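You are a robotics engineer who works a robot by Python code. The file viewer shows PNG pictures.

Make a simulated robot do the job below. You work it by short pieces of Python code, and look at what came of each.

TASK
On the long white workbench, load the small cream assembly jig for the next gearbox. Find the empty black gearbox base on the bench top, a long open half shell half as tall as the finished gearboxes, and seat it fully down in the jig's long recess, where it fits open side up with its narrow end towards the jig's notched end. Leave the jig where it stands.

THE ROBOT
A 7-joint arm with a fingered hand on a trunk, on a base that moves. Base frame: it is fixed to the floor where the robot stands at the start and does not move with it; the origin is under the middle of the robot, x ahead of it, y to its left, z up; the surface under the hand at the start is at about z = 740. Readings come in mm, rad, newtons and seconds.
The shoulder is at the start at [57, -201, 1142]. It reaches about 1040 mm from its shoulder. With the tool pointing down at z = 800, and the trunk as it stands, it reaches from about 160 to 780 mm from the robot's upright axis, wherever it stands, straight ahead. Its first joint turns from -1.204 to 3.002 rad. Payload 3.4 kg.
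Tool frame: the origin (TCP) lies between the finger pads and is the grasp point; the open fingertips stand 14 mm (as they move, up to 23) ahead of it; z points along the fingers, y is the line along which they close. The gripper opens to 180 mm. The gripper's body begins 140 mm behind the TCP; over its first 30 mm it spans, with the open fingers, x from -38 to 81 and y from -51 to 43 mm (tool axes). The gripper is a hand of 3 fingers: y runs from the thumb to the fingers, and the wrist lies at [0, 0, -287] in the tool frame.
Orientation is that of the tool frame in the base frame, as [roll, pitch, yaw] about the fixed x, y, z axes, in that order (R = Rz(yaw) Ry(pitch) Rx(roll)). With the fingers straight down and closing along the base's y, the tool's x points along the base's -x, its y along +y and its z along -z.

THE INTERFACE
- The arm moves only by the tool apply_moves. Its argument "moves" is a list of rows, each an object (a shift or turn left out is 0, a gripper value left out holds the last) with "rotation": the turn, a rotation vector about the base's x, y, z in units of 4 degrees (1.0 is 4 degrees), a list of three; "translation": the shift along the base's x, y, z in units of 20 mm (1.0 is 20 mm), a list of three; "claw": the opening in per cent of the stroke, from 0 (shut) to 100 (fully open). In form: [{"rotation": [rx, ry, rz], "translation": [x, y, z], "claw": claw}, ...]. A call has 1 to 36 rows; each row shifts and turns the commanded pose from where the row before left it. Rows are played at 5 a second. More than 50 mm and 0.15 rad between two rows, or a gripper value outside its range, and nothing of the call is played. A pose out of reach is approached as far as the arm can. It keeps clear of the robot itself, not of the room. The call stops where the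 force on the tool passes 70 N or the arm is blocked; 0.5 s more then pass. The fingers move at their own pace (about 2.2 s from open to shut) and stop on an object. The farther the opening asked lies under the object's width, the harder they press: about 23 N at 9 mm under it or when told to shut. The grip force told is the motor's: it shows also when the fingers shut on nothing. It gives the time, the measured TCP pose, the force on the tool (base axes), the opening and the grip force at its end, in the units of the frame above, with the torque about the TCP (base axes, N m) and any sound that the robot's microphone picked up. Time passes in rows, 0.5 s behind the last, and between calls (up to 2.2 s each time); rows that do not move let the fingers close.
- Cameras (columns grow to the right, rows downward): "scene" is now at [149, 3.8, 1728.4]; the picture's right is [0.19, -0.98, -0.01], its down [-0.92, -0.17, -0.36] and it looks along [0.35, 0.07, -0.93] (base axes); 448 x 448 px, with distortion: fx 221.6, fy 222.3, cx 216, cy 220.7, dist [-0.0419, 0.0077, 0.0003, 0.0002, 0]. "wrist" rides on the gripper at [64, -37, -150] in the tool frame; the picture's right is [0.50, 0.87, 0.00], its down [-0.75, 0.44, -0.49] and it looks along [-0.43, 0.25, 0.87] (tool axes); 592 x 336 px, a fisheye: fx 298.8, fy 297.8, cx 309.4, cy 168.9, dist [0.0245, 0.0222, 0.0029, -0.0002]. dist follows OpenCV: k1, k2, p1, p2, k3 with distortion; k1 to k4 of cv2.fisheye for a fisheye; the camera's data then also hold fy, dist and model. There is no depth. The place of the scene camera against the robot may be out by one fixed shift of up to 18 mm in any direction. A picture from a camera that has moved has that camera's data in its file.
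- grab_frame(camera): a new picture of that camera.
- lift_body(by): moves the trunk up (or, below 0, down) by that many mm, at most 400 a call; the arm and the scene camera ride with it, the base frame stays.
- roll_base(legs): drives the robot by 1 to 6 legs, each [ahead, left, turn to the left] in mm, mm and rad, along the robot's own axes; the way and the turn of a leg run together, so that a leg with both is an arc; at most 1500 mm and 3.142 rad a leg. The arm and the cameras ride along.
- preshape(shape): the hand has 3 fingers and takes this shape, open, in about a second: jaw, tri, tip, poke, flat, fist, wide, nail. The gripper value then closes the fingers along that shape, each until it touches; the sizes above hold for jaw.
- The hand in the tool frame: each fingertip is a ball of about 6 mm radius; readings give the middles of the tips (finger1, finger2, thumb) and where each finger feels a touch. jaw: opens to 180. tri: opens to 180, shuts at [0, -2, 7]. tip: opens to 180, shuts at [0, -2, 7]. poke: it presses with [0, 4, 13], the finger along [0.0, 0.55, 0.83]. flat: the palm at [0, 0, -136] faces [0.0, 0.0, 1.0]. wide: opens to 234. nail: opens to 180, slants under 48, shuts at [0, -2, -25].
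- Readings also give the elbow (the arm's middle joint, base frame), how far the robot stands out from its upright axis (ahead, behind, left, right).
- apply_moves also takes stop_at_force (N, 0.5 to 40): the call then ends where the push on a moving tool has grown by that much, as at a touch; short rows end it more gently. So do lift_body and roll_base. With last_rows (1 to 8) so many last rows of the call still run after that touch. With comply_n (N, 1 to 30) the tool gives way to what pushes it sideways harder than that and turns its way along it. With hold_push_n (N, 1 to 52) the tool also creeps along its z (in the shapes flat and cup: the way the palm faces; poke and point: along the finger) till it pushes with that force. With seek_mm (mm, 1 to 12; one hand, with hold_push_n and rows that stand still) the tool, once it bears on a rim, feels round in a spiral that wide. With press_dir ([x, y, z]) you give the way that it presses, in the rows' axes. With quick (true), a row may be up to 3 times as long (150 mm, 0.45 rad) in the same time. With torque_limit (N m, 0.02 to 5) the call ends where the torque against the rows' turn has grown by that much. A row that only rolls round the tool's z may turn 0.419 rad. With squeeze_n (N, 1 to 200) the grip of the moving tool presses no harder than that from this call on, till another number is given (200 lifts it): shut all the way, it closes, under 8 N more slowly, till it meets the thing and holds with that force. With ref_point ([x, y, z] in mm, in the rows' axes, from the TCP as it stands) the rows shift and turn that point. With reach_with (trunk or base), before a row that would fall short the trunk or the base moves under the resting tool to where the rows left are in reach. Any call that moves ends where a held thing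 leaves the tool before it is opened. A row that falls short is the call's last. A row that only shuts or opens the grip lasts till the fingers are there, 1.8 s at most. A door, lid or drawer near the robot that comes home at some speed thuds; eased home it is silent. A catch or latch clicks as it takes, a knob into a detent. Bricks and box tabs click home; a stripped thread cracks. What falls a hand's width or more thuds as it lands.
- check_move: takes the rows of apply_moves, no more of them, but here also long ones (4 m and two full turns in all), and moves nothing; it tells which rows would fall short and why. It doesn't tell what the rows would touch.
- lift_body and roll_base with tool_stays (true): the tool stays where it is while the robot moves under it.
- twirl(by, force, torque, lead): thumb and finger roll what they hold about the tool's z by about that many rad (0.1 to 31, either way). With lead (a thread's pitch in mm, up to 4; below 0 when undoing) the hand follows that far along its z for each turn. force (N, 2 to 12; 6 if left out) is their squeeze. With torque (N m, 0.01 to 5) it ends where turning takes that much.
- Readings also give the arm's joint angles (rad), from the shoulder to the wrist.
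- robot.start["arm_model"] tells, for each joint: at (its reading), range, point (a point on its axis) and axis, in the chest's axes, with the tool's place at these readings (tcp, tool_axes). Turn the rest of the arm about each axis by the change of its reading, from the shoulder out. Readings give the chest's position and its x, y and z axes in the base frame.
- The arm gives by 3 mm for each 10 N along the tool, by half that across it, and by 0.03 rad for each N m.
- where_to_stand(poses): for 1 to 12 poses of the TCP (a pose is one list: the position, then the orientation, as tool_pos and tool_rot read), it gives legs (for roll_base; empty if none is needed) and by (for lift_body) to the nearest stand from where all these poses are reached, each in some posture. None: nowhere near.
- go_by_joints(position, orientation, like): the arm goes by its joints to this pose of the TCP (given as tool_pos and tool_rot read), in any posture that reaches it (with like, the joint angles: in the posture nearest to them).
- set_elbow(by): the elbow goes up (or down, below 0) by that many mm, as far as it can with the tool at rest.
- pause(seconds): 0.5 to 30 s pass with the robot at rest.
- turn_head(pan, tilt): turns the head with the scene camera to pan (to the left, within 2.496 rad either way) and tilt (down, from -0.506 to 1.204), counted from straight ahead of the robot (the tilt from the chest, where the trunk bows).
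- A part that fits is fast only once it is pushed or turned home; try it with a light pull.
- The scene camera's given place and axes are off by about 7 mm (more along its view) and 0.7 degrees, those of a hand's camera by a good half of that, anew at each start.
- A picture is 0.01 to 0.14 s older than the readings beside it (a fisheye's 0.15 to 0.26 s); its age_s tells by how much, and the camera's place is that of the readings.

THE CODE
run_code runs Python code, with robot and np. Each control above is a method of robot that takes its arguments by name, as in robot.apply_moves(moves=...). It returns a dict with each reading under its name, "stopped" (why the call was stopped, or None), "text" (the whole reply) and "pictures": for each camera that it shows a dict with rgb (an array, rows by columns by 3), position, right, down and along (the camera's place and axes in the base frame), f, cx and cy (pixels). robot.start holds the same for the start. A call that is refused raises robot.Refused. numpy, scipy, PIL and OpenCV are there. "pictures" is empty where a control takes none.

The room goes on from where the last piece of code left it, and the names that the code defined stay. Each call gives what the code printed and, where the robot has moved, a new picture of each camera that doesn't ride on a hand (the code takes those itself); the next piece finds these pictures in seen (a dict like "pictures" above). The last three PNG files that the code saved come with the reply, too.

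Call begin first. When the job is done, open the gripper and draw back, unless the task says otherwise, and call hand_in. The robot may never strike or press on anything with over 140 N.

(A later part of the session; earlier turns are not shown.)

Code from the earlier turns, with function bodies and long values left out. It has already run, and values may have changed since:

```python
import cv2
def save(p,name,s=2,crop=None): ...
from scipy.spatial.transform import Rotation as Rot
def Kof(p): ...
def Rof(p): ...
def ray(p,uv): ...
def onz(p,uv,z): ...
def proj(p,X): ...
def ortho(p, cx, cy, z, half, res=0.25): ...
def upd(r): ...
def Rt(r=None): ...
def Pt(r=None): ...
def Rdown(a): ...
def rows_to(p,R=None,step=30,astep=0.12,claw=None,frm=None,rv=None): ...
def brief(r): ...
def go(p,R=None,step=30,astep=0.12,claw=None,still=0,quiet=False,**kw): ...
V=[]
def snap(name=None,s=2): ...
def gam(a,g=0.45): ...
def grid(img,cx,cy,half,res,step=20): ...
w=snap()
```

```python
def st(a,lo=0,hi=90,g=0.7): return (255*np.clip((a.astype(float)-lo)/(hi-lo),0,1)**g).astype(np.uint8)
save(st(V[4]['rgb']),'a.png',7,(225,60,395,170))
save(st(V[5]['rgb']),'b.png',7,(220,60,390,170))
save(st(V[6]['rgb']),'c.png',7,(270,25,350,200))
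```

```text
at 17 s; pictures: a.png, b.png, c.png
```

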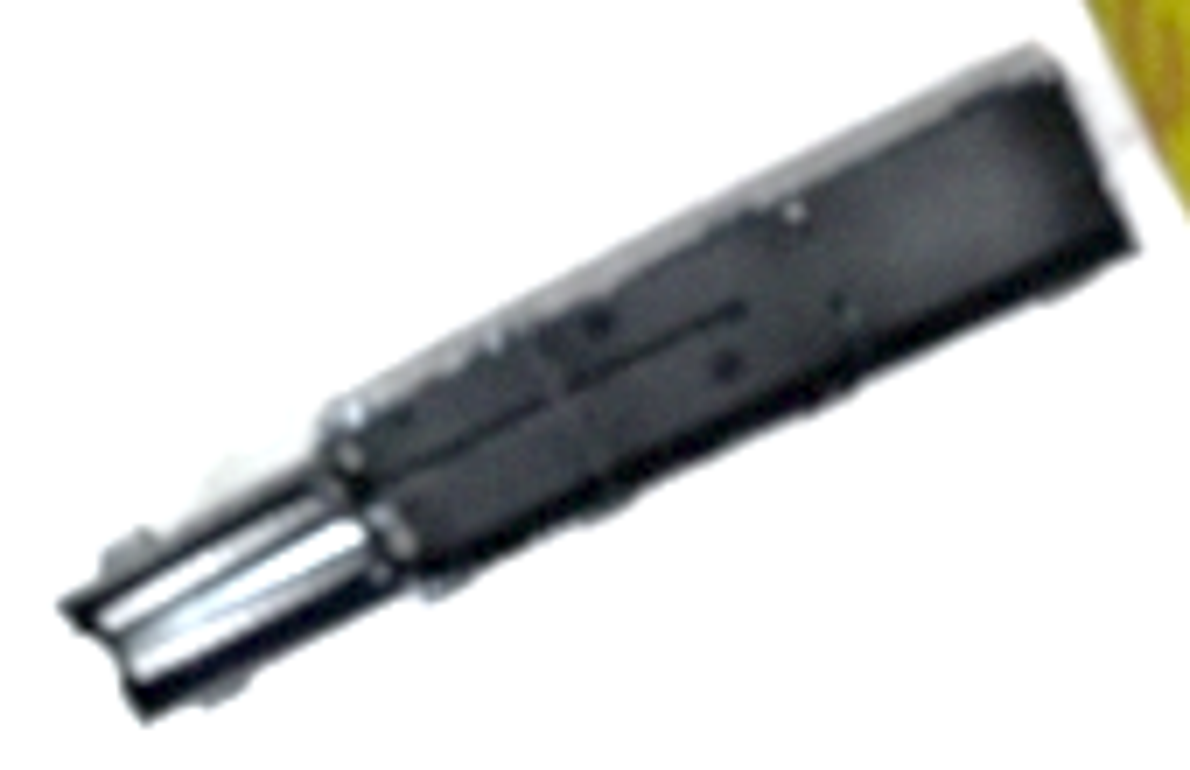

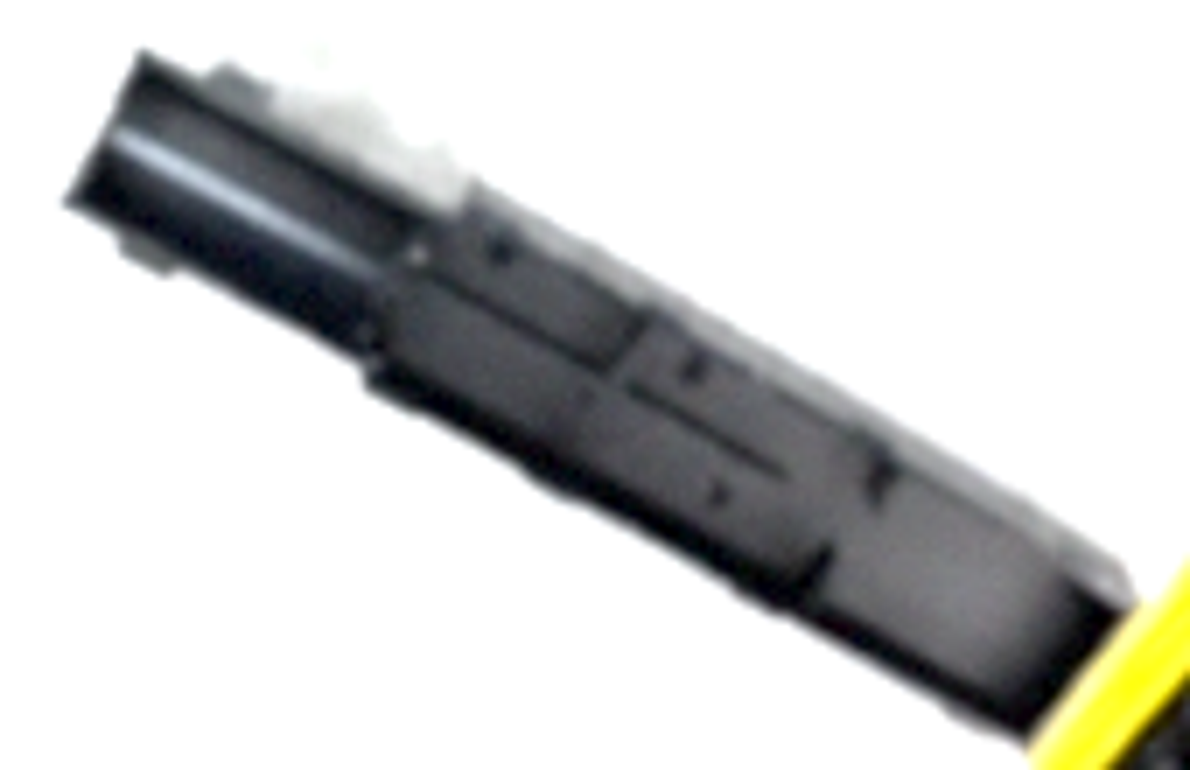

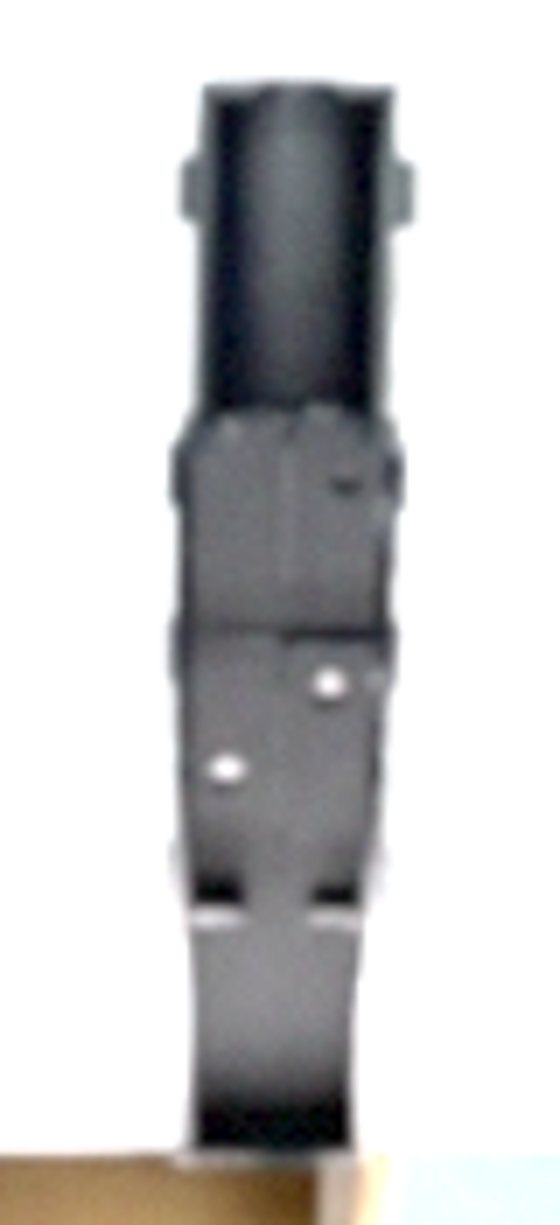

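```python
go([600,135,800],Rdown(329)); w=snap()
go([600,135,800],Rdown(30)); w=snap(); save(gam(w['rgb']),'a.png',2)
go([600,135,800],Rdown(90)); w=snap(); 
go([540,40,840],Rdown(30)); w=snap()
go([480,-90,830],Rdown(30)); w=snap(); save(w['rgb'],'b.png',2)
go([480,-90,830],Rdown(315)); w=snap(); save(w['rgb'],'c.png',2)
```

```text
{'stopped': None, 'clock': 18.8, 'tool_pos': [599.4, 135.1, 802.0], 'tool_rot': [-3.138, -0.001, -0.537], 'wrist_force': [0.6, 0.4, 0.3], 'torque': [0.02, -0.01, 0.01], 'opening': 179.8, 'grasp_force': 0.1, 'joint angles': [1.606, 0.044, -1.553, 1.079, -1.663, 1.536, 0.003]}
view 7 [673.7 135.2 952.4] [-0.49  0.01 -0.87]
{'stopped': None, 'clock': 22.1, 'tool_pos': [599.9, 137.2, 803.2], 'tool_rot': [-3.138, 0.0, 0.525], 'wrist_force': [0.4, 0.2, 0.0], 'torque': [0.01, 0.01, 0.0], 'opening': 179.8, 'grasp_force': 0.0, 'joint angles': [1.614, 0.04, -1.571, 1.072, -1.644, 1.527, -1.063]}
view 8 [636.6 200.2 952.2] [-0.24 -0.42 -0.87]
{'stopped': None, 'clock': 25.3, 'tool_pos': [599.8, 137.2, 802.8], 'tool_rot': [-3.137, -0.003, 1.576], 'wrist_force': [-0.1, 0.4, 0.4], 'torque': [-0.01, 0.01, 0.03], 'opening': 179.8, 'grasp_force': 0.1, 'joint angles': [1.621, 0.04, -1.585, 1.068, -1.627, 1.518, -2.117]}
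view 9 [563.2 200.5 954.1] [ 0.24 -0.42 -0.87]
{'stopped': None, 'clock': 28.5, 'tool_pos': [539.3, 40.0, 840.7], 'tool_rot': [-3.134, 0.0, 0.519], 'wrist_force': [-0.5, 0.6, -0.5], 'torque': [0.04, -0.01, -0.02], 'opening': 179.8, 'grasp_force': 0.0, 'joint angles': [1.66, 0.342, -1.546, 1.517, -1.606, 1.58, -0.918]}
view 10 [577.9 102.5 990.5] [-0.25 -0.42 -0.87]
{'stopped': None, 'clock': 31.1, 'tool_pos': [480.5, -88.6, 829.7], 'tool_rot': [3.141, -0.002, 0.522], 'wrist_force': [0.3, -0.6, 0.2], 'torque': [0.0, -0.02, 0.0], 'opening': 179.8, 'grasp_force': 0.1, 'joint angles': [1.635, 0.705, -1.545, 1.88, -1.625, 1.573, -0.92]}
view 11 [517.8 -25.1 980.5] [-0.25 -0.43 -0.87]
{'stopped': None, 'clock': 34.8, 'tool_pos': [478.1, -89.7, 831.5], 'tool_rot': [3.14, 0.001, -0.789], 'wrist_force': [-0.1, -0.4, 0.1], 'torque': [0.03, 0.01, 0.0], 'opening': 179.8, 'grasp_force': 0.1, 'joint angles': [1.625, 0.705, -1.538, 1.881, -1.627, 1.58, 0.393]}
view 12 [ 551.1 -108.2  981.3] [-0.48  0.13 -0.87]
at 36 s; pictures: scene, a.png, b.png, c.png
```

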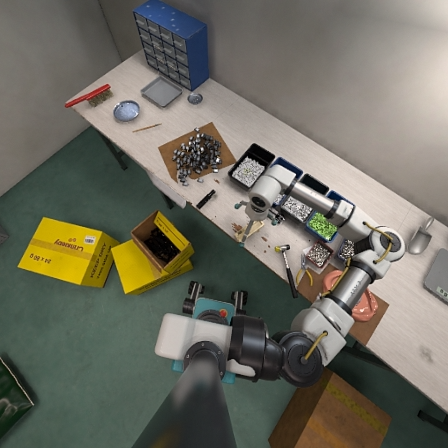

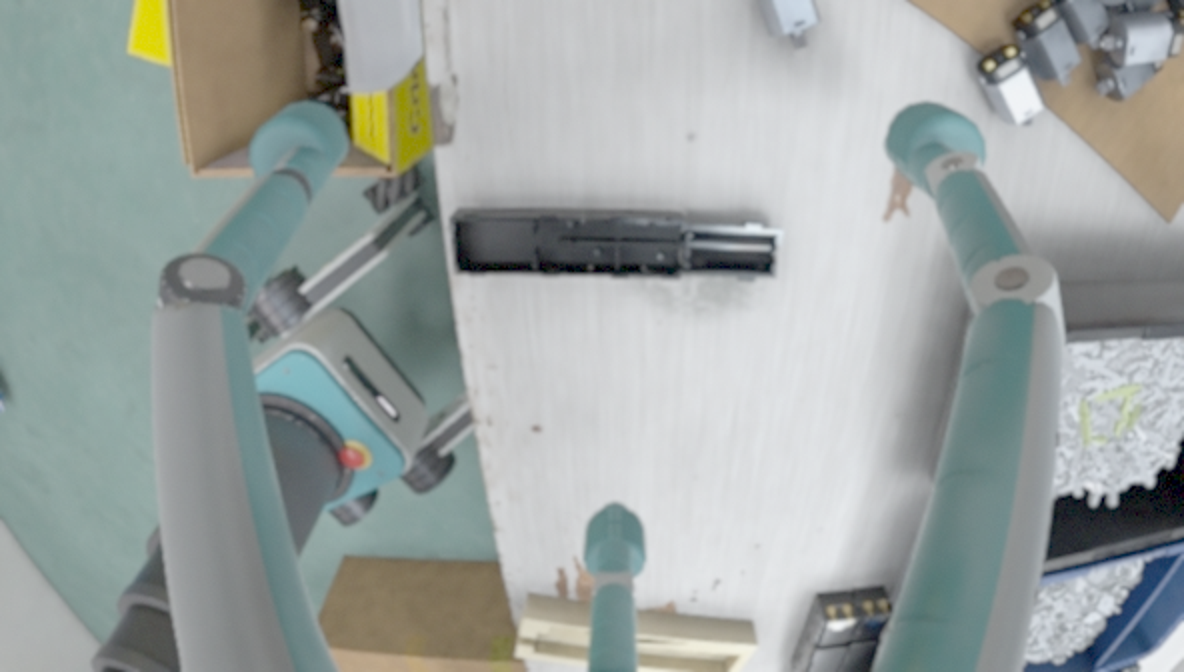

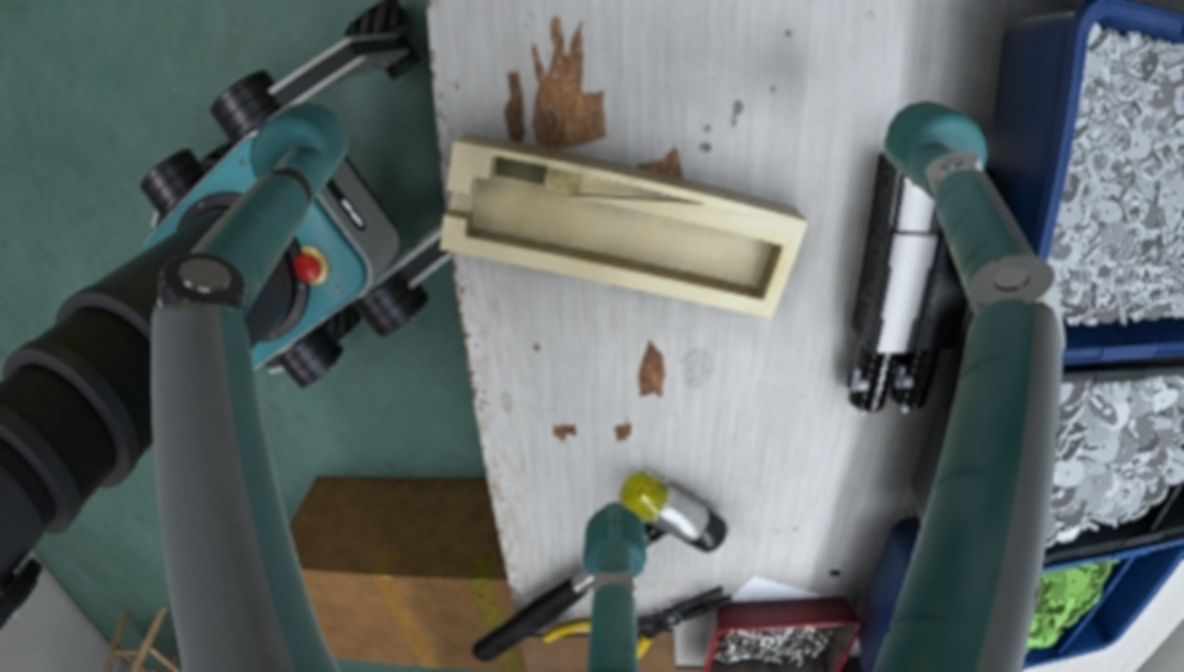

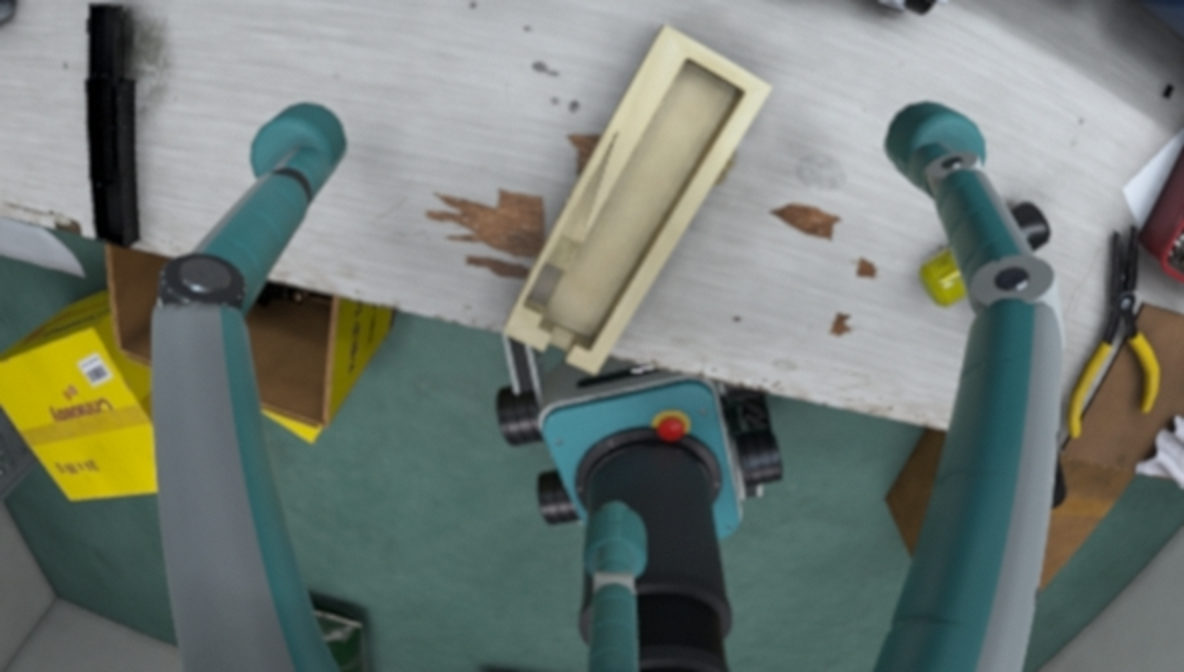

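```python
go([480,-90,830],Rdown(240)); w=snap(); save(w['rgb'],'a.png',2)
go([480,-90,830],Rdown(330),quiet=True)
go([475,-85,815],Rdown(45)); w=snap()
go([475,-85,815],Rdown(90)); w=snap(); save(w['rgb'],'b.png',2)
go([475,-85,815],Rdown(135)); w=snap(); save(w['rgb'],'c.png',2)
```

```text
{'stopped': None, 'clock': 38.4, 'tool_pos': [478.3, -90.0, 831.9], 'tool_rot': [3.136, -0.001, -2.093], 'wrist_force': [-1.3, -0.9, -0.5], 'torque': [-0.01, 0.02, 0.01], 'opening': 179.8, 'grasp_force': 0.1, 'joint angles': [1.6, 0.707, -1.504, 1.881, -1.637, 1.597, 1.693]}
view 13 [ 480.  -163.6  981.2] [-0.01  0.49 -0.87]
{'stopped': None, 'clock': 45.4, 'tool_pos': [473.6, -83.4, 816.7], 'tool_rot': [-3.136, 0.0, 0.786], 'wrist_force': [-0.3, 0.8, -0.2], 'torque': [0.03, 0.01, 0.04], 'opening': 179.8, 'grasp_force': 0.1, 'joint angles': [1.625, 0.698, -1.576, 1.89, -1.639, 1.539, -1.162]}
view 14 [493.4 -12.9 967.1] [-0.13 -0.47 -0.87]
{'stopped': None, 'clock': 48.4, 'tool_pos': [473.2, -83.7, 816.2], 'tool_rot': [-3.136, -0.002, 1.574], 'wrist_force': [-0.6, -0.4, -1.2], 'torque': [0.01, -0.01, 0.03], 'opening': 179.8, 'grasp_force': 0.0, 'joint angles': [1.625, 0.696, -1.578, 1.888, -1.637, 1.539, -1.951]}
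view 15 [438.4 -20.2 966.9] [ 0.24 -0.43 -0.87]
{'stopped': None, 'clock': 51.2, 'tool_pos': [474.9, -85.0, 816.9], 'tool_rot': [-3.139, -0.002, 2.352], 'wrist_force': [-0.2, -0.4, -0.1], 'torque': [-0.03, -0.01, 0.0], 'opening': 179.8, 'grasp_force': 0.1, 'joint angles': [1.646, 0.695, -1.6, 1.892, -1.628, 1.525, -2.724]}
view 16 [403.6 -63.9 966.3] [ 0.47 -0.13 -0.87]
at 52 s; pictures: scene, a.png, b.png, c.png
```

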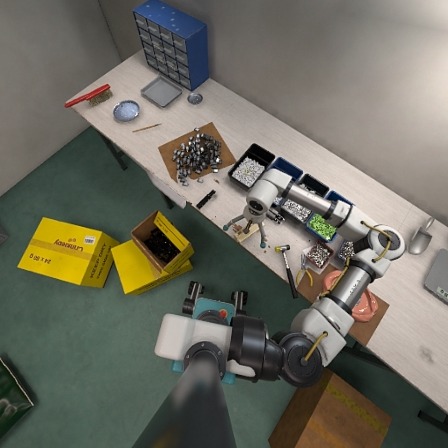

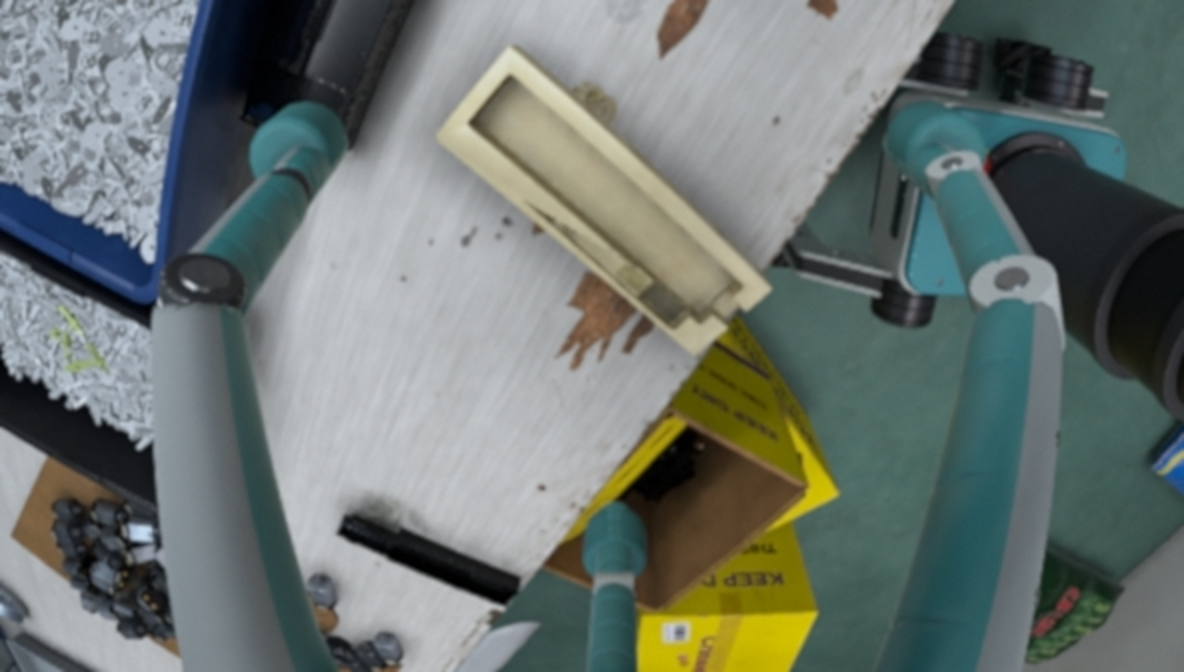

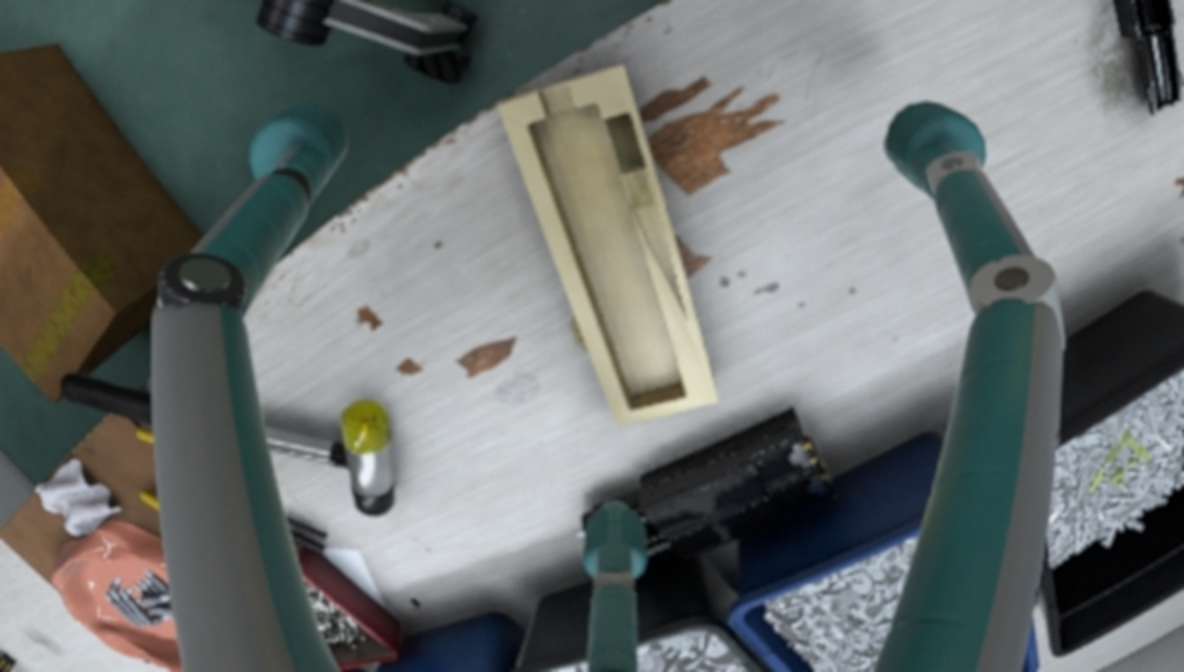

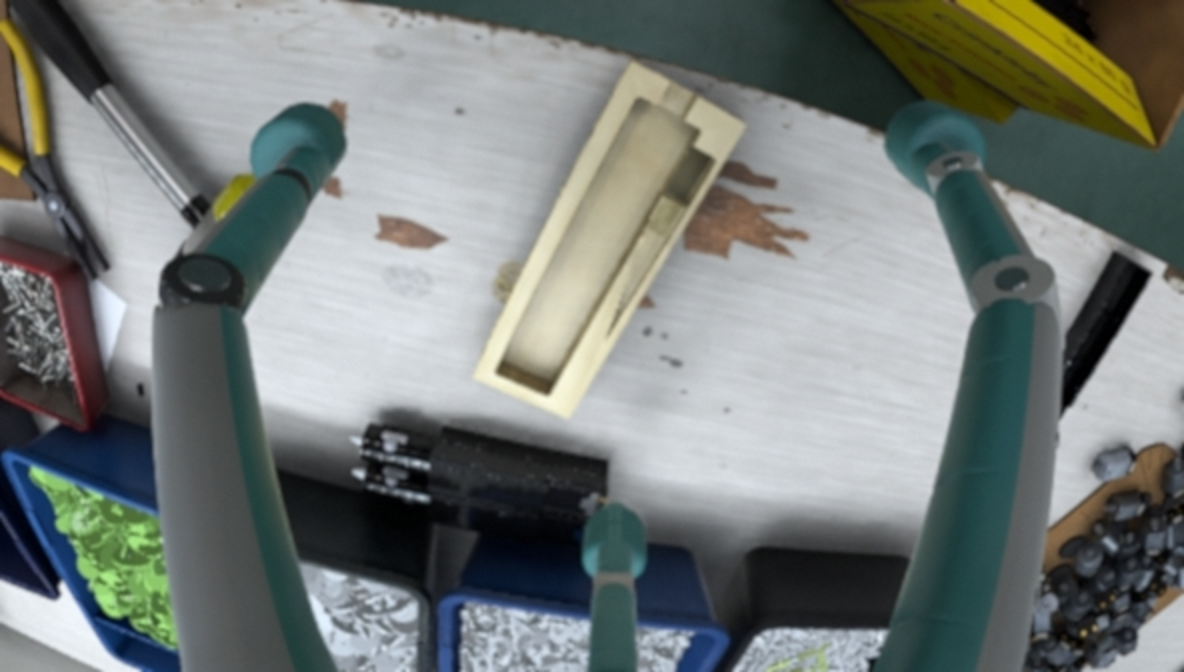

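```python
from scipy.optimize import least_squares
from scipy import ndimage as ndi
spots=np.array([[521,70],[641,154],[728,74],[576,-58],[526,-85],[414,-130],[544,-77],[561,-76],[529,-79]],float)
fmask=np.zeros((336,592),np.uint8)
for poly in ([(120,45),(178,45),(178,90),(130,150),(135,220),(175,336),(75,336),(72,140),(120,85)],[(438,45),(497,45),(500,90),(535,135),(537,200),(520,336),(432,336),(470,200),(478,140),(438,85)],[(287,248),(327,248),(327,336),(287,336)]):
    cv2.fillPoly(fmask,[np.array(poly)],1)
def find_spot(w,xy,z,half=7,win=4.0):
    uv=proj(w,[[xy[0],xy[1],z]])[0]
    if not(10<uv[0]<582 and 10<uv[1]<326) or fmask[int(uv[1]),int(uv[0])]: return None
    res=0.25
    o=ortho(w,xy[0],xy[1],z,half+4,res).astype(float).mean(2)
    d=ndi.gaussian_filter(o,12)-ndi.gaussian_filter(o,3)
    n=o.shape[0]; g=(np.arange(n)-n/2+.5)*res
    rr=np.hypot(*np.meshgrid(g,g))
    dd=np.where(rr<win,d,-1); i,j=np.unravel_index(dd.argmax(),dd.shape)
    if dd.max()<4 or rr[i,j]>win-0.4 or np.median(o)<110: return None
    lab,_=ndi.label(d>0.5*d[i,j]); m=lab==lab[i,j]
    if m.sum()*res*res>45: return None
    ci,cj=ndi.center_of_mass((d-0.5*d[i,j])*m)
    X=[xy[0]-(ci-n/2+.5)*res,xy[1]-(cj-n/2+.5)*res,z]
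    return proj(w,[X])[0],X,dd.max()
obs=[]
for k,s in enumerate(spots):
    if k in (4,8): continue
    out=[]
    for i,w in enumerate(V):
        f=find_spot(w,s,740,half=9,win=7)
        if f: obs.append((i,k,f[0])); out.append((i,round(f[1][0],1),round(f[1][1],1),int(f[2])))
    print(k,s,[tuple(map(float,o)) for o in out])
for w in V[:17:4]:
    Rm=w['tR'].as_matrix(); print(Rm.T@(w['position']-w['tp']), (Rm.T@Rof(w)).T.round(3).ravel())
```

```text
0 [521.  70.] [(0.0, 520.3, 68.7, 29.0), (1.0, 520.3, 68.8, 45.0), (2.0, 521.8, 72.1, 54.0), (5.0, 523.2, 73.5, 52.0), (6.0, 522.7, 74.2, 56.0), (8.0, 521.4, 75.0, 50.0), (9.0, 520.9, 73.0, 62.0), (10.0, 520.2, 71.8, 52.0), (13.0, 521.4, 69.2, 51.0)]
1 [641. 154.] [(0.0, 641.3, 151.1, 5.0), (1.0, 639.3, 149.2, 11.0), (2.0, 641.8, 153.4, 17.0), (3.0, 640.8, 153.7, 21.0), (4.0, 641.0, 154.2, 26.0), (5.0, 642.6, 153.8, 23.0), (6.0, 642.2, 154.8, 26.0), (7.0, 642.3, 156.5, 27.0), (8.0, 640.2, 155.4, 26.0), (9.0, 641.2, 154.1, 27.0), (12.0, 639.4, 151.3, 21.0), (13.0, 639.8, 148.0, 12.0), (16.0, 641.0, 151.6, 17.0)]
2 [728.  74.] [(0.0, 726.8, 69.2, 10.0), (2.0, 728.6, 73.8, 20.0), (3.0, 727.3, 74.5, 22.0), (4.0, 726.4, 75.8, 21.0), (9.0, 728.6, 74.4, 21.0)]
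3 [576. -58.] [(0.0, 576.2, -60.2, 13.0), (1.0, 576.2, -59.6, 21.0), (2.0, 578.3, -56.3, 23.0), (6.0, 578.6, -54.3, 28.0), (8.0, 577.3, -52.8, 17.0), (9.0, 577.5, -55.0, 20.0), (10.0, 576.4, -56.1, 22.0), (11.0, 575.4, -57.3, 26.0), (13.0, 577.2, -58.2, 26.0), (14.0, 574.7, -57.7, 28.0), (15.0, 576.5, -59.0, 26.0), (16.0, 576.6, -58.4, 26.0)]
5 [ 414. -130.] [(0.0, 413.2, -131.7, 26.0), (1.0, 414.0, -130.6, 31.0), (9.0, 415.3, -125.0, 18.0), (11.0, 413.6, -127.8, 34.0), (12.0, 414.3, -127.0, 33.0), (13.0, 415.1, -128.7, 35.0), (14.0, 412.1, -128.4, 32.0), (15.0, 413.6, -129.9, 33.0), (16.0, 414.4, -129.4, 37.0)]
6 [544. -77.] [(0.0, 543.8, -79.1, 29.0), (1.0, 544.3, -77.3, 39.0), (2.0, 546.3, -74.0, 40.0), (6.0, 546.5, -72.1, 46.0), (9.0, 545.5, -72.5, 36.0), (10.0, 544.4, -73.7, 39.0), (11.0, 543.6, -74.9, 39.0), (12.0, 544.7, -73.7, 45.0), (13.0, 545.5, -75.7, 45.0), (14.0, 542.7, -75.3, 43.0), (15.0, 544.4, -76.7, 40.0), (16.0, 544.5, -76.1, 42.0)]
7 [561. -76.] [(0.0, 560.5, -77.9, 8.0), (1.0, 560.6, -77.2, 16.0), (2.0, 562.5, -73.9, 19.0), (6.0, 562.7, -72.0, 22.0), (8.0, 561.6, -70.3, 12.0), (9.0, 561.6, -72.5, 14.0), (10.0, 560.7, -73.6, 18.0), (11.0, 559.7, -74.7, 20.0), (12.0, 560.8, -73.6, 24.0), (13.0, 561.5, -75.6, 20.0), (14.0, 558.9, -75.2, 22.0), (15.0, 560.6, -76.5, 20.0), (16.0, 560.7, -76.0, 18.0)]
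[  63.86  -37.61 -150.32] [ 0.5   0.87 -0.   -0.76  0.43 -0.49 -0.43  0.25  0.87]
[  62.73  -36.25 -148.56] [ 0.5   0.87 -0.   -0.75  0.43 -0.49 -0.43  0.25  0.87]
[  63.8   -36.57 -148.56] [ 0.5   0.86  0.   -0.75  0.44 -0.49 -0.43  0.25  0.87]
[  64.56  -38.33 -149.93] [ 0.5   0.87  0.   -0.75  0.43 -0.49 -0.43  0.24  0.87]
[  65.27  -36.29 -149.08] [ 0.5   0.86 -0.   -0.75  0.44 -0.49 -0.42  0.25  0.87]
at 52 s; pictures: none, as the robot has not moved
```

```python
CAL=np.zeros(6)
def cal(w,c=None,e=None):
    c=CAL if c is None else c
    R=Rof(w); U,_,Vt=np.linalg.svd(R); R=U@Vt
    pos=w['position']+R@c[:3]; R=R@Rot.from_rotvec(c[3:6]/1000).as_matrix()
    if e is not None:
        pos=pos+e[:3]; R=Rot.from_rotvec(e[3:]/1000).as_matrix()@R
    q=dict(w); q.update(position=pos,right=R[:,0],down=R[:,1],along=R[:,2]); return q
# add stain centroids
def find_stain(w,xy,z,half):
    uv=proj(w,[[xy[0]+a*half*.8,xy[1]+b*half*.8,z] for a in(-1,0,1) for b in (-1,0,1)])
    for u in uv:
        if not(2<u[0]<590 and 2<u[1]<334) or fmask[int(u[1]),int(u[0])]: return None
    res=0.25;o=ortho(w,xy[0],xy[1],z,half,res).astype(float)
    d=ndi.gaussian_filter(o[...,0]-o[...,2],1.5); d-=np.median(d)
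    if d.max()<20: return None
    lab,_=ndi.label(d>0.45*d.max()); m=lab==lab[np.unravel_index(d.argmax(),d.shape)]
    if m[0].any() or m[-1].any() or m[:,0].any() or m[:,-1].any(): return None
    ci,cj=ndi.center_of_mass(m); n=len(o)
    X=[xy[0]-(ci-n/2+.5)*res,xy[1]-(cj-n/2+.5)*res,z]
    return proj(w,[X])[0],X,m.sum()*res*res
spots=np.r_[spots[:9],[[454,-168],[425,-192],[407,-177]]]
obs=[o for o in obs if o[1]<9]
for k,h in ((9,22),(10,11),(11,11)):
    out=[]
    for i,w in enumerate(V):
        f=find_stain(w,spots[k],740,h)
        if f: obs.append((i,k,f[0])); out.append((i,round(f[1][0],1),round(f[1][1],1),int(f[2])))
    print(k,[tuple(map(float,o)) for o in out])
nV=len(V);nS=len(spots)
def resid(x,pv):
    c=x[:6];z=x[6];P=x[7:7+2*nS].reshape(-1,2);E=x[7+2*nS:].reshape(-1,6)
    W=[cal(V[i],c,E[i] if pv else None) for i in range(nV)]
    r=[(proj(W[i],[[*P[k],z]])[0]-uv)/0.35 for i,k,uv in obs]
    return np.r_[np.ravel(r),c[:3]/3,c[3:]/6,(z-740)/15,(P-spots).ravel()/50,(E/[.4,.4,.4,1,1,1]).ravel()]
for pv in (0,1):
    x0=np.r_[np.zeros(6),740,spots.ravel(),np.zeros(6*nV if pv else 0)]
    sol=least_squares(resid,x0,args=(pv,),loss='soft_l1',max_nfev=15)
    r=sol.fun[:2*len(obs)]*.35
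    cov=np.linalg.inv(sol.jac.T@sol.jac)
    print(pv,sol.x[:7],np.sqrt(np.diag(cov))[:7],'rms px',r.std(),abs(r).max())
print(sol.x[7+2*nS:].reshape(-1,6)); print(sol.x[7:7+2*nS].reshape(-1,2))
```

```text
9 [(0.0, 453.5, -172.1, 254.0), (1.0, 454.2, -170.6, 257.0), (7.0, 455.6, -163.5, 253.0), (11.0, 453.5, -167.5, 255.0), (12.0, 454.4, -167.0, 258.0), (14.0, 452.2, -168.5, 259.0), (15.0, 453.6, -169.9, 256.0), (16.0, 454.4, -169.0, 258.0)]
10 [(0.0, 423.5, -196.1, 61.0), (7.0, 425.3, -188.2, 74.0), (11.0, 423.7, -191.5, 61.0), (12.0, 424.4, -191.1, 62.0), (14.0, 422.4, -192.3, 61.0), (15.0, 423.8, -193.6, 61.0)]
11 []
0 [  1.89  -2.32   0.04  -3.23  -2.47  -1.98 735.59] [0.29 1.54 2.71 1.   0.9  0.69 3.12] rms px 0.5338585228056253 1.2856145092814302
1 [  2.22  -1.49  -0.91  -2.22  -3.68  -3.97 736.09] [0.32 1.61 2.79 1.24 1.05 1.18 3.23] rms px 0.11077954547346751 0.4540480332589709
[[ 0.01  0.32  0.    0.37  0.08  0.31]
 [ 0.12  0.36  0.26  1.28 -0.62 -0.05]
 [-0.25 -0.32 -0.09 -0.55  0.55 -0.36]
 [ 0.48  0.21  0.13  0.39 -0.91  0.16]
 [ 0.31 -0.5   0.24 -0.5  -0.71 -0.36]
 [-0.07  0.29  0.07  0.4   0.04  0.22]
 [-0.07  0.59 -0.03  0.77  0.07 -0.13]
 [-0.4  -0.4   0.   -0.28  0.32  0.72]
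 [ 0.05  0.04  0.03  0.06 -0.03 -0.24]
 [-0.17 -0.18 -1.69  0.44  0.23 -0.27]
 [ 0.03  0.52 -0.01  0.56 -0.06 -0.05]
 [ 0.11 -0.11  0.32 -0.39 -0.05  0.14]
 [ 0.15 -0.72  0.13 -0.59 -0.18  0.01]
 [-0.   -0.17  0.09  0.06 -0.15  0.42]
 [ 0.61 -0.   -0.26  0.2  -0.68  0.35]
 [-0.33  0.29 -0.61  0.65  0.56 -0.1 ]
 [-0.42 -0.28 -0.04 -0.44  0.52 -0.71]]
[[ 520.71   72.67]
 [ 642.1   155.15]
 [ 730.41   74.93]
 [ 578.07  -57.25]
 [ 526.    -85.  ]
 [ 413.13 -129.72]
 [ 545.67  -75.29]
 [ 562.09  -75.09]
 [ 529.    -79.  ]
 [ 453.99 -170.22]
 [ 423.63 -194.71]
 [ 407.   -177.  ]]
at 52 s; pictures: none, as the robot has not moved
```

```python
CAL=sol.x[:6].copy(); ZT=sol.x[6]; E=sol.x[7+2*nS:].reshape(-1,6).copy(); SP=sol.x[7:7+2*nS].reshape(-1,2).copy()
W=[cal(V[i],CAL,E[i]) for i in range(nV)]
def oview(p,c,ang,z,hl,hw,res=0.125):
    # columns along heading ang (u), rows downward = -v (v is left of u)
    a=np.radians(ang);u=np.array([np.cos(a),np.sin(a)]);v=np.array([-u[1],u[0]])
    nu,nv=int(2*hl/res),int(2*hw/res)
    gu=(np.arange(nu)-nu/2+.5)*res; gv=-(np.arange(nv)-nv/2+.5)*res
    UU,VV=np.meshgrid(gu,gv)
    X=np.c_[c[0]+UU.ravel()*u[0]+VV.ravel()*v[0],c[1]+UU.ravel()*u[1]+VV.ravel()*v[1],np.full(nu*nv,z)]
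    uv=proj(p,X).reshape(nv,nu,2).astype(np.float32)
    return cv2.remap(p['rgb'],uv[...,0],uv[...,1],cv2.INTER_CUBIC)
def ticks(o,res,step=10):
    o=o.copy();h,w_=o.shape[:2]
    for u in np.arange(-100,101,step):
        for v in np.arange(-100,101,step):
            cv2.circle(o,(int(round(w_/2+u/res)),int(round(h/2-v/res))),2 if u==0 or v==0 else 1,(255,0,0),-1)
    return o
jc=np.array([484,-92.]);ja=-46
ims=[ticks(oview(W[i],jc,ja,758,85,32,0.15),0.15) for i in (11,12,13,14,15,16)]
save(np.vstack(ims[:3]),'a.png',1);save(np.vstack(ims[3:]),'b.png',1)
```

```text
at 52 s; pictures: a.png, b.png
```

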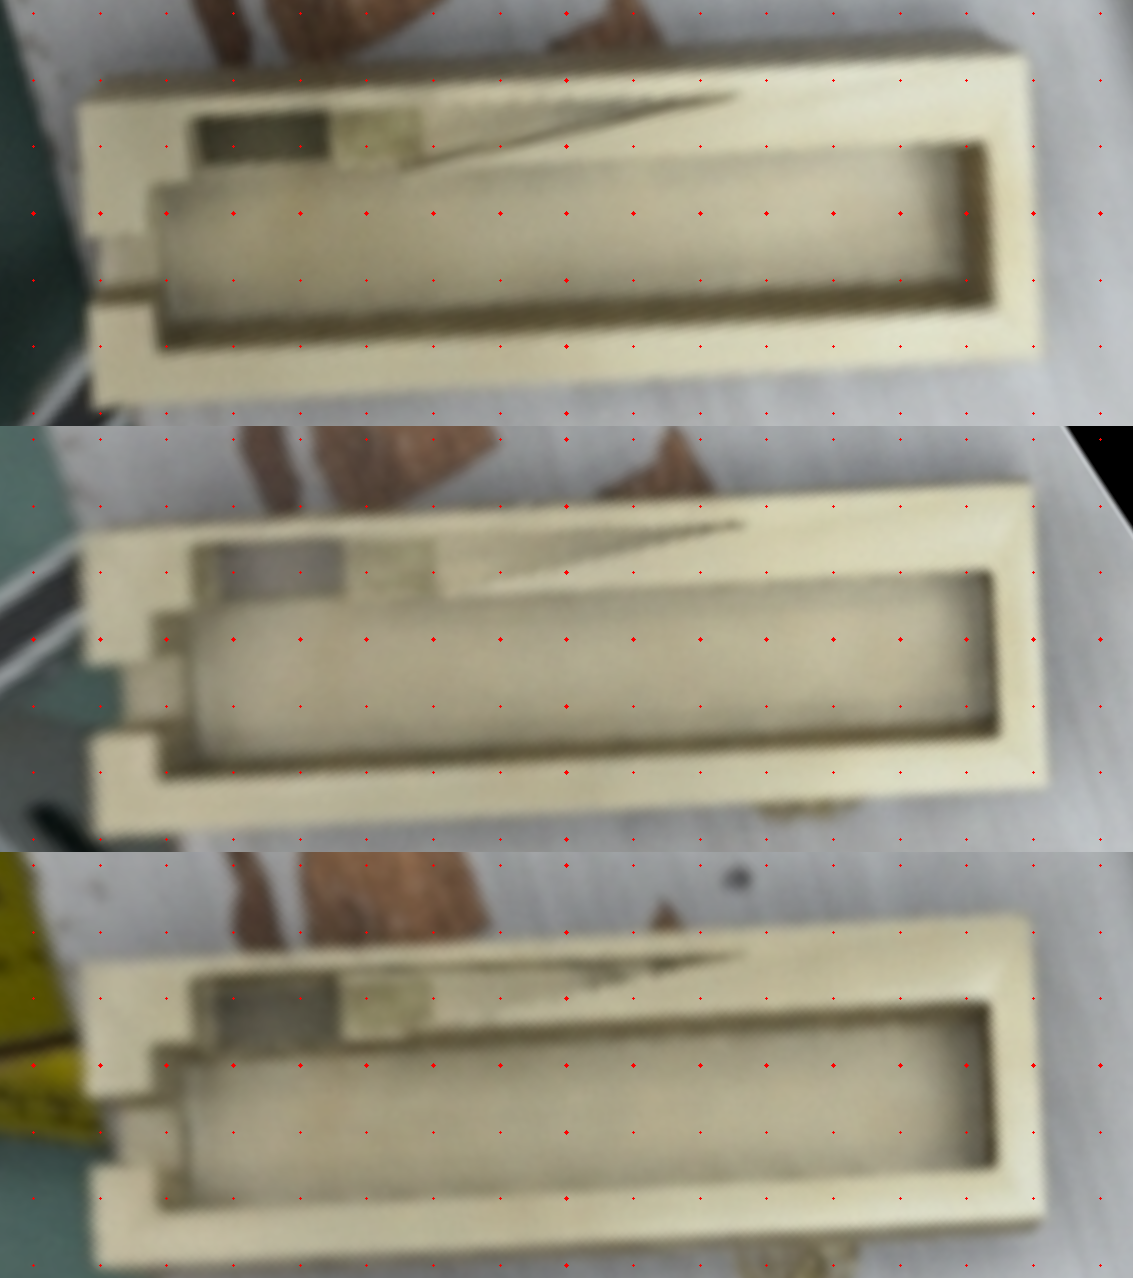

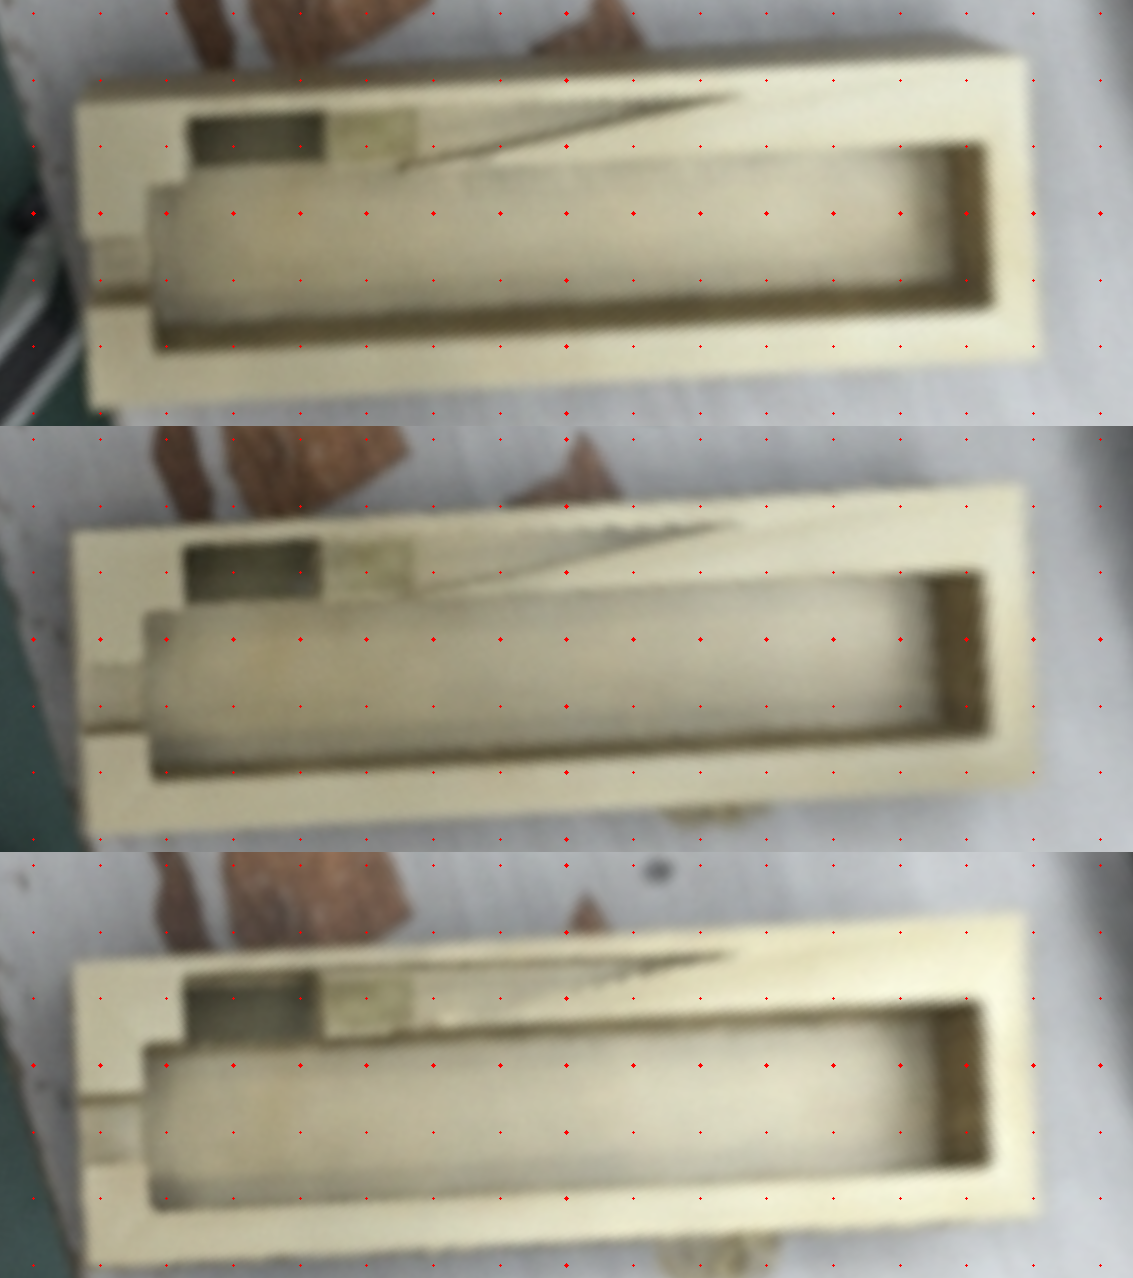

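```python
def o2w(px,c,ang,z,hl,hw,res):
    a=np.radians(ang);u=np.array([np.cos(a),np.sin(a)]);v=np.array([-u[1],u[0]])
    nu,nv=int(2*hl/res),int(2*hw/res)
    xy=np.array(c)+(px[0]-nu/2+.5)*res*u-(px[1]-nv/2+.5)*res*v
    return np.r_[xy,z]
def tri(cams,pts):
    A=np.zeros((3,3));b=np.zeros(3);L=[]
    for c,p_ in zip(cams,pts):
        d=p_-c;d/=np.linalg.norm(d);M=np.eye(3)-np.outer(d,d);A+=M;b+=M@c;L.append((M,c))
    X=np.linalg.solve(A,b); return X,np.array([np.linalg.norm(M@(X-c)) for M,c in L])
pk={11:[(152,186),(159,352),(987,142),(994,305)],12:[(154,186),(161,354),(992,144),(999,309)],13:[(152,194),(160,359),(989,149),(996,313)],14:[(147,186),(155,353),(986,142),(993,307)],15:[(143,187),(151,354),(983,145),(990,310)],16:[(143,192),(151,359),(982,147),(990,313)]}
JC=[]
for k in range(4):
    X,e=tri([W[i]['position'] for i in pk],[o2w(pk[i][k],jc,ja,758,85,32,0.15) for i in pk]);JC.append(X);print(X,e)
JC=np.array(JC); jcen=JC.mean(0); d=(JC[2]+JC[3]-JC[0]-JC[1])/2; jang=np.degrees(np.arctan2(d[1],d[0]))
print(jcen,jang,np.linalg.norm(d),np.linalg.norm(JC[0]-JC[1]),np.linalg.norm(JC[2]-JC[3]))
bc=np.array([599,136.]);ba=-32
ims=[ticks(gam(oview(W[i],bc,ba,748,75,22,0.125),0.5),0.125) for i in (4,5,6,7,8,9)]
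save(np.vstack(ims[:3]),'a.png',1);save(np.vstack(ims[3:]),'b.png',1)
```

```text
[442.7  -44.25 755.73] [0.57 0.19 0.2  0.15 0.26 0.25]
[425.38 -62.63 755.91] [0.44 0.05 0.13 0.17 0.22 0.24]
[ 535.57 -130.85  756.26] [0.05 0.15 0.21 0.15 0.06 0.2 ]
[ 518.41 -148.95  756.22] [0.23 0.13 0.25 0.13 0.11 0.08]
[480.51 -96.67 756.03] -42.92715784144368 126.94515418102525 25.259310368602108 24.935712459014113
at 52 s; pictures: a.png, b.png
```

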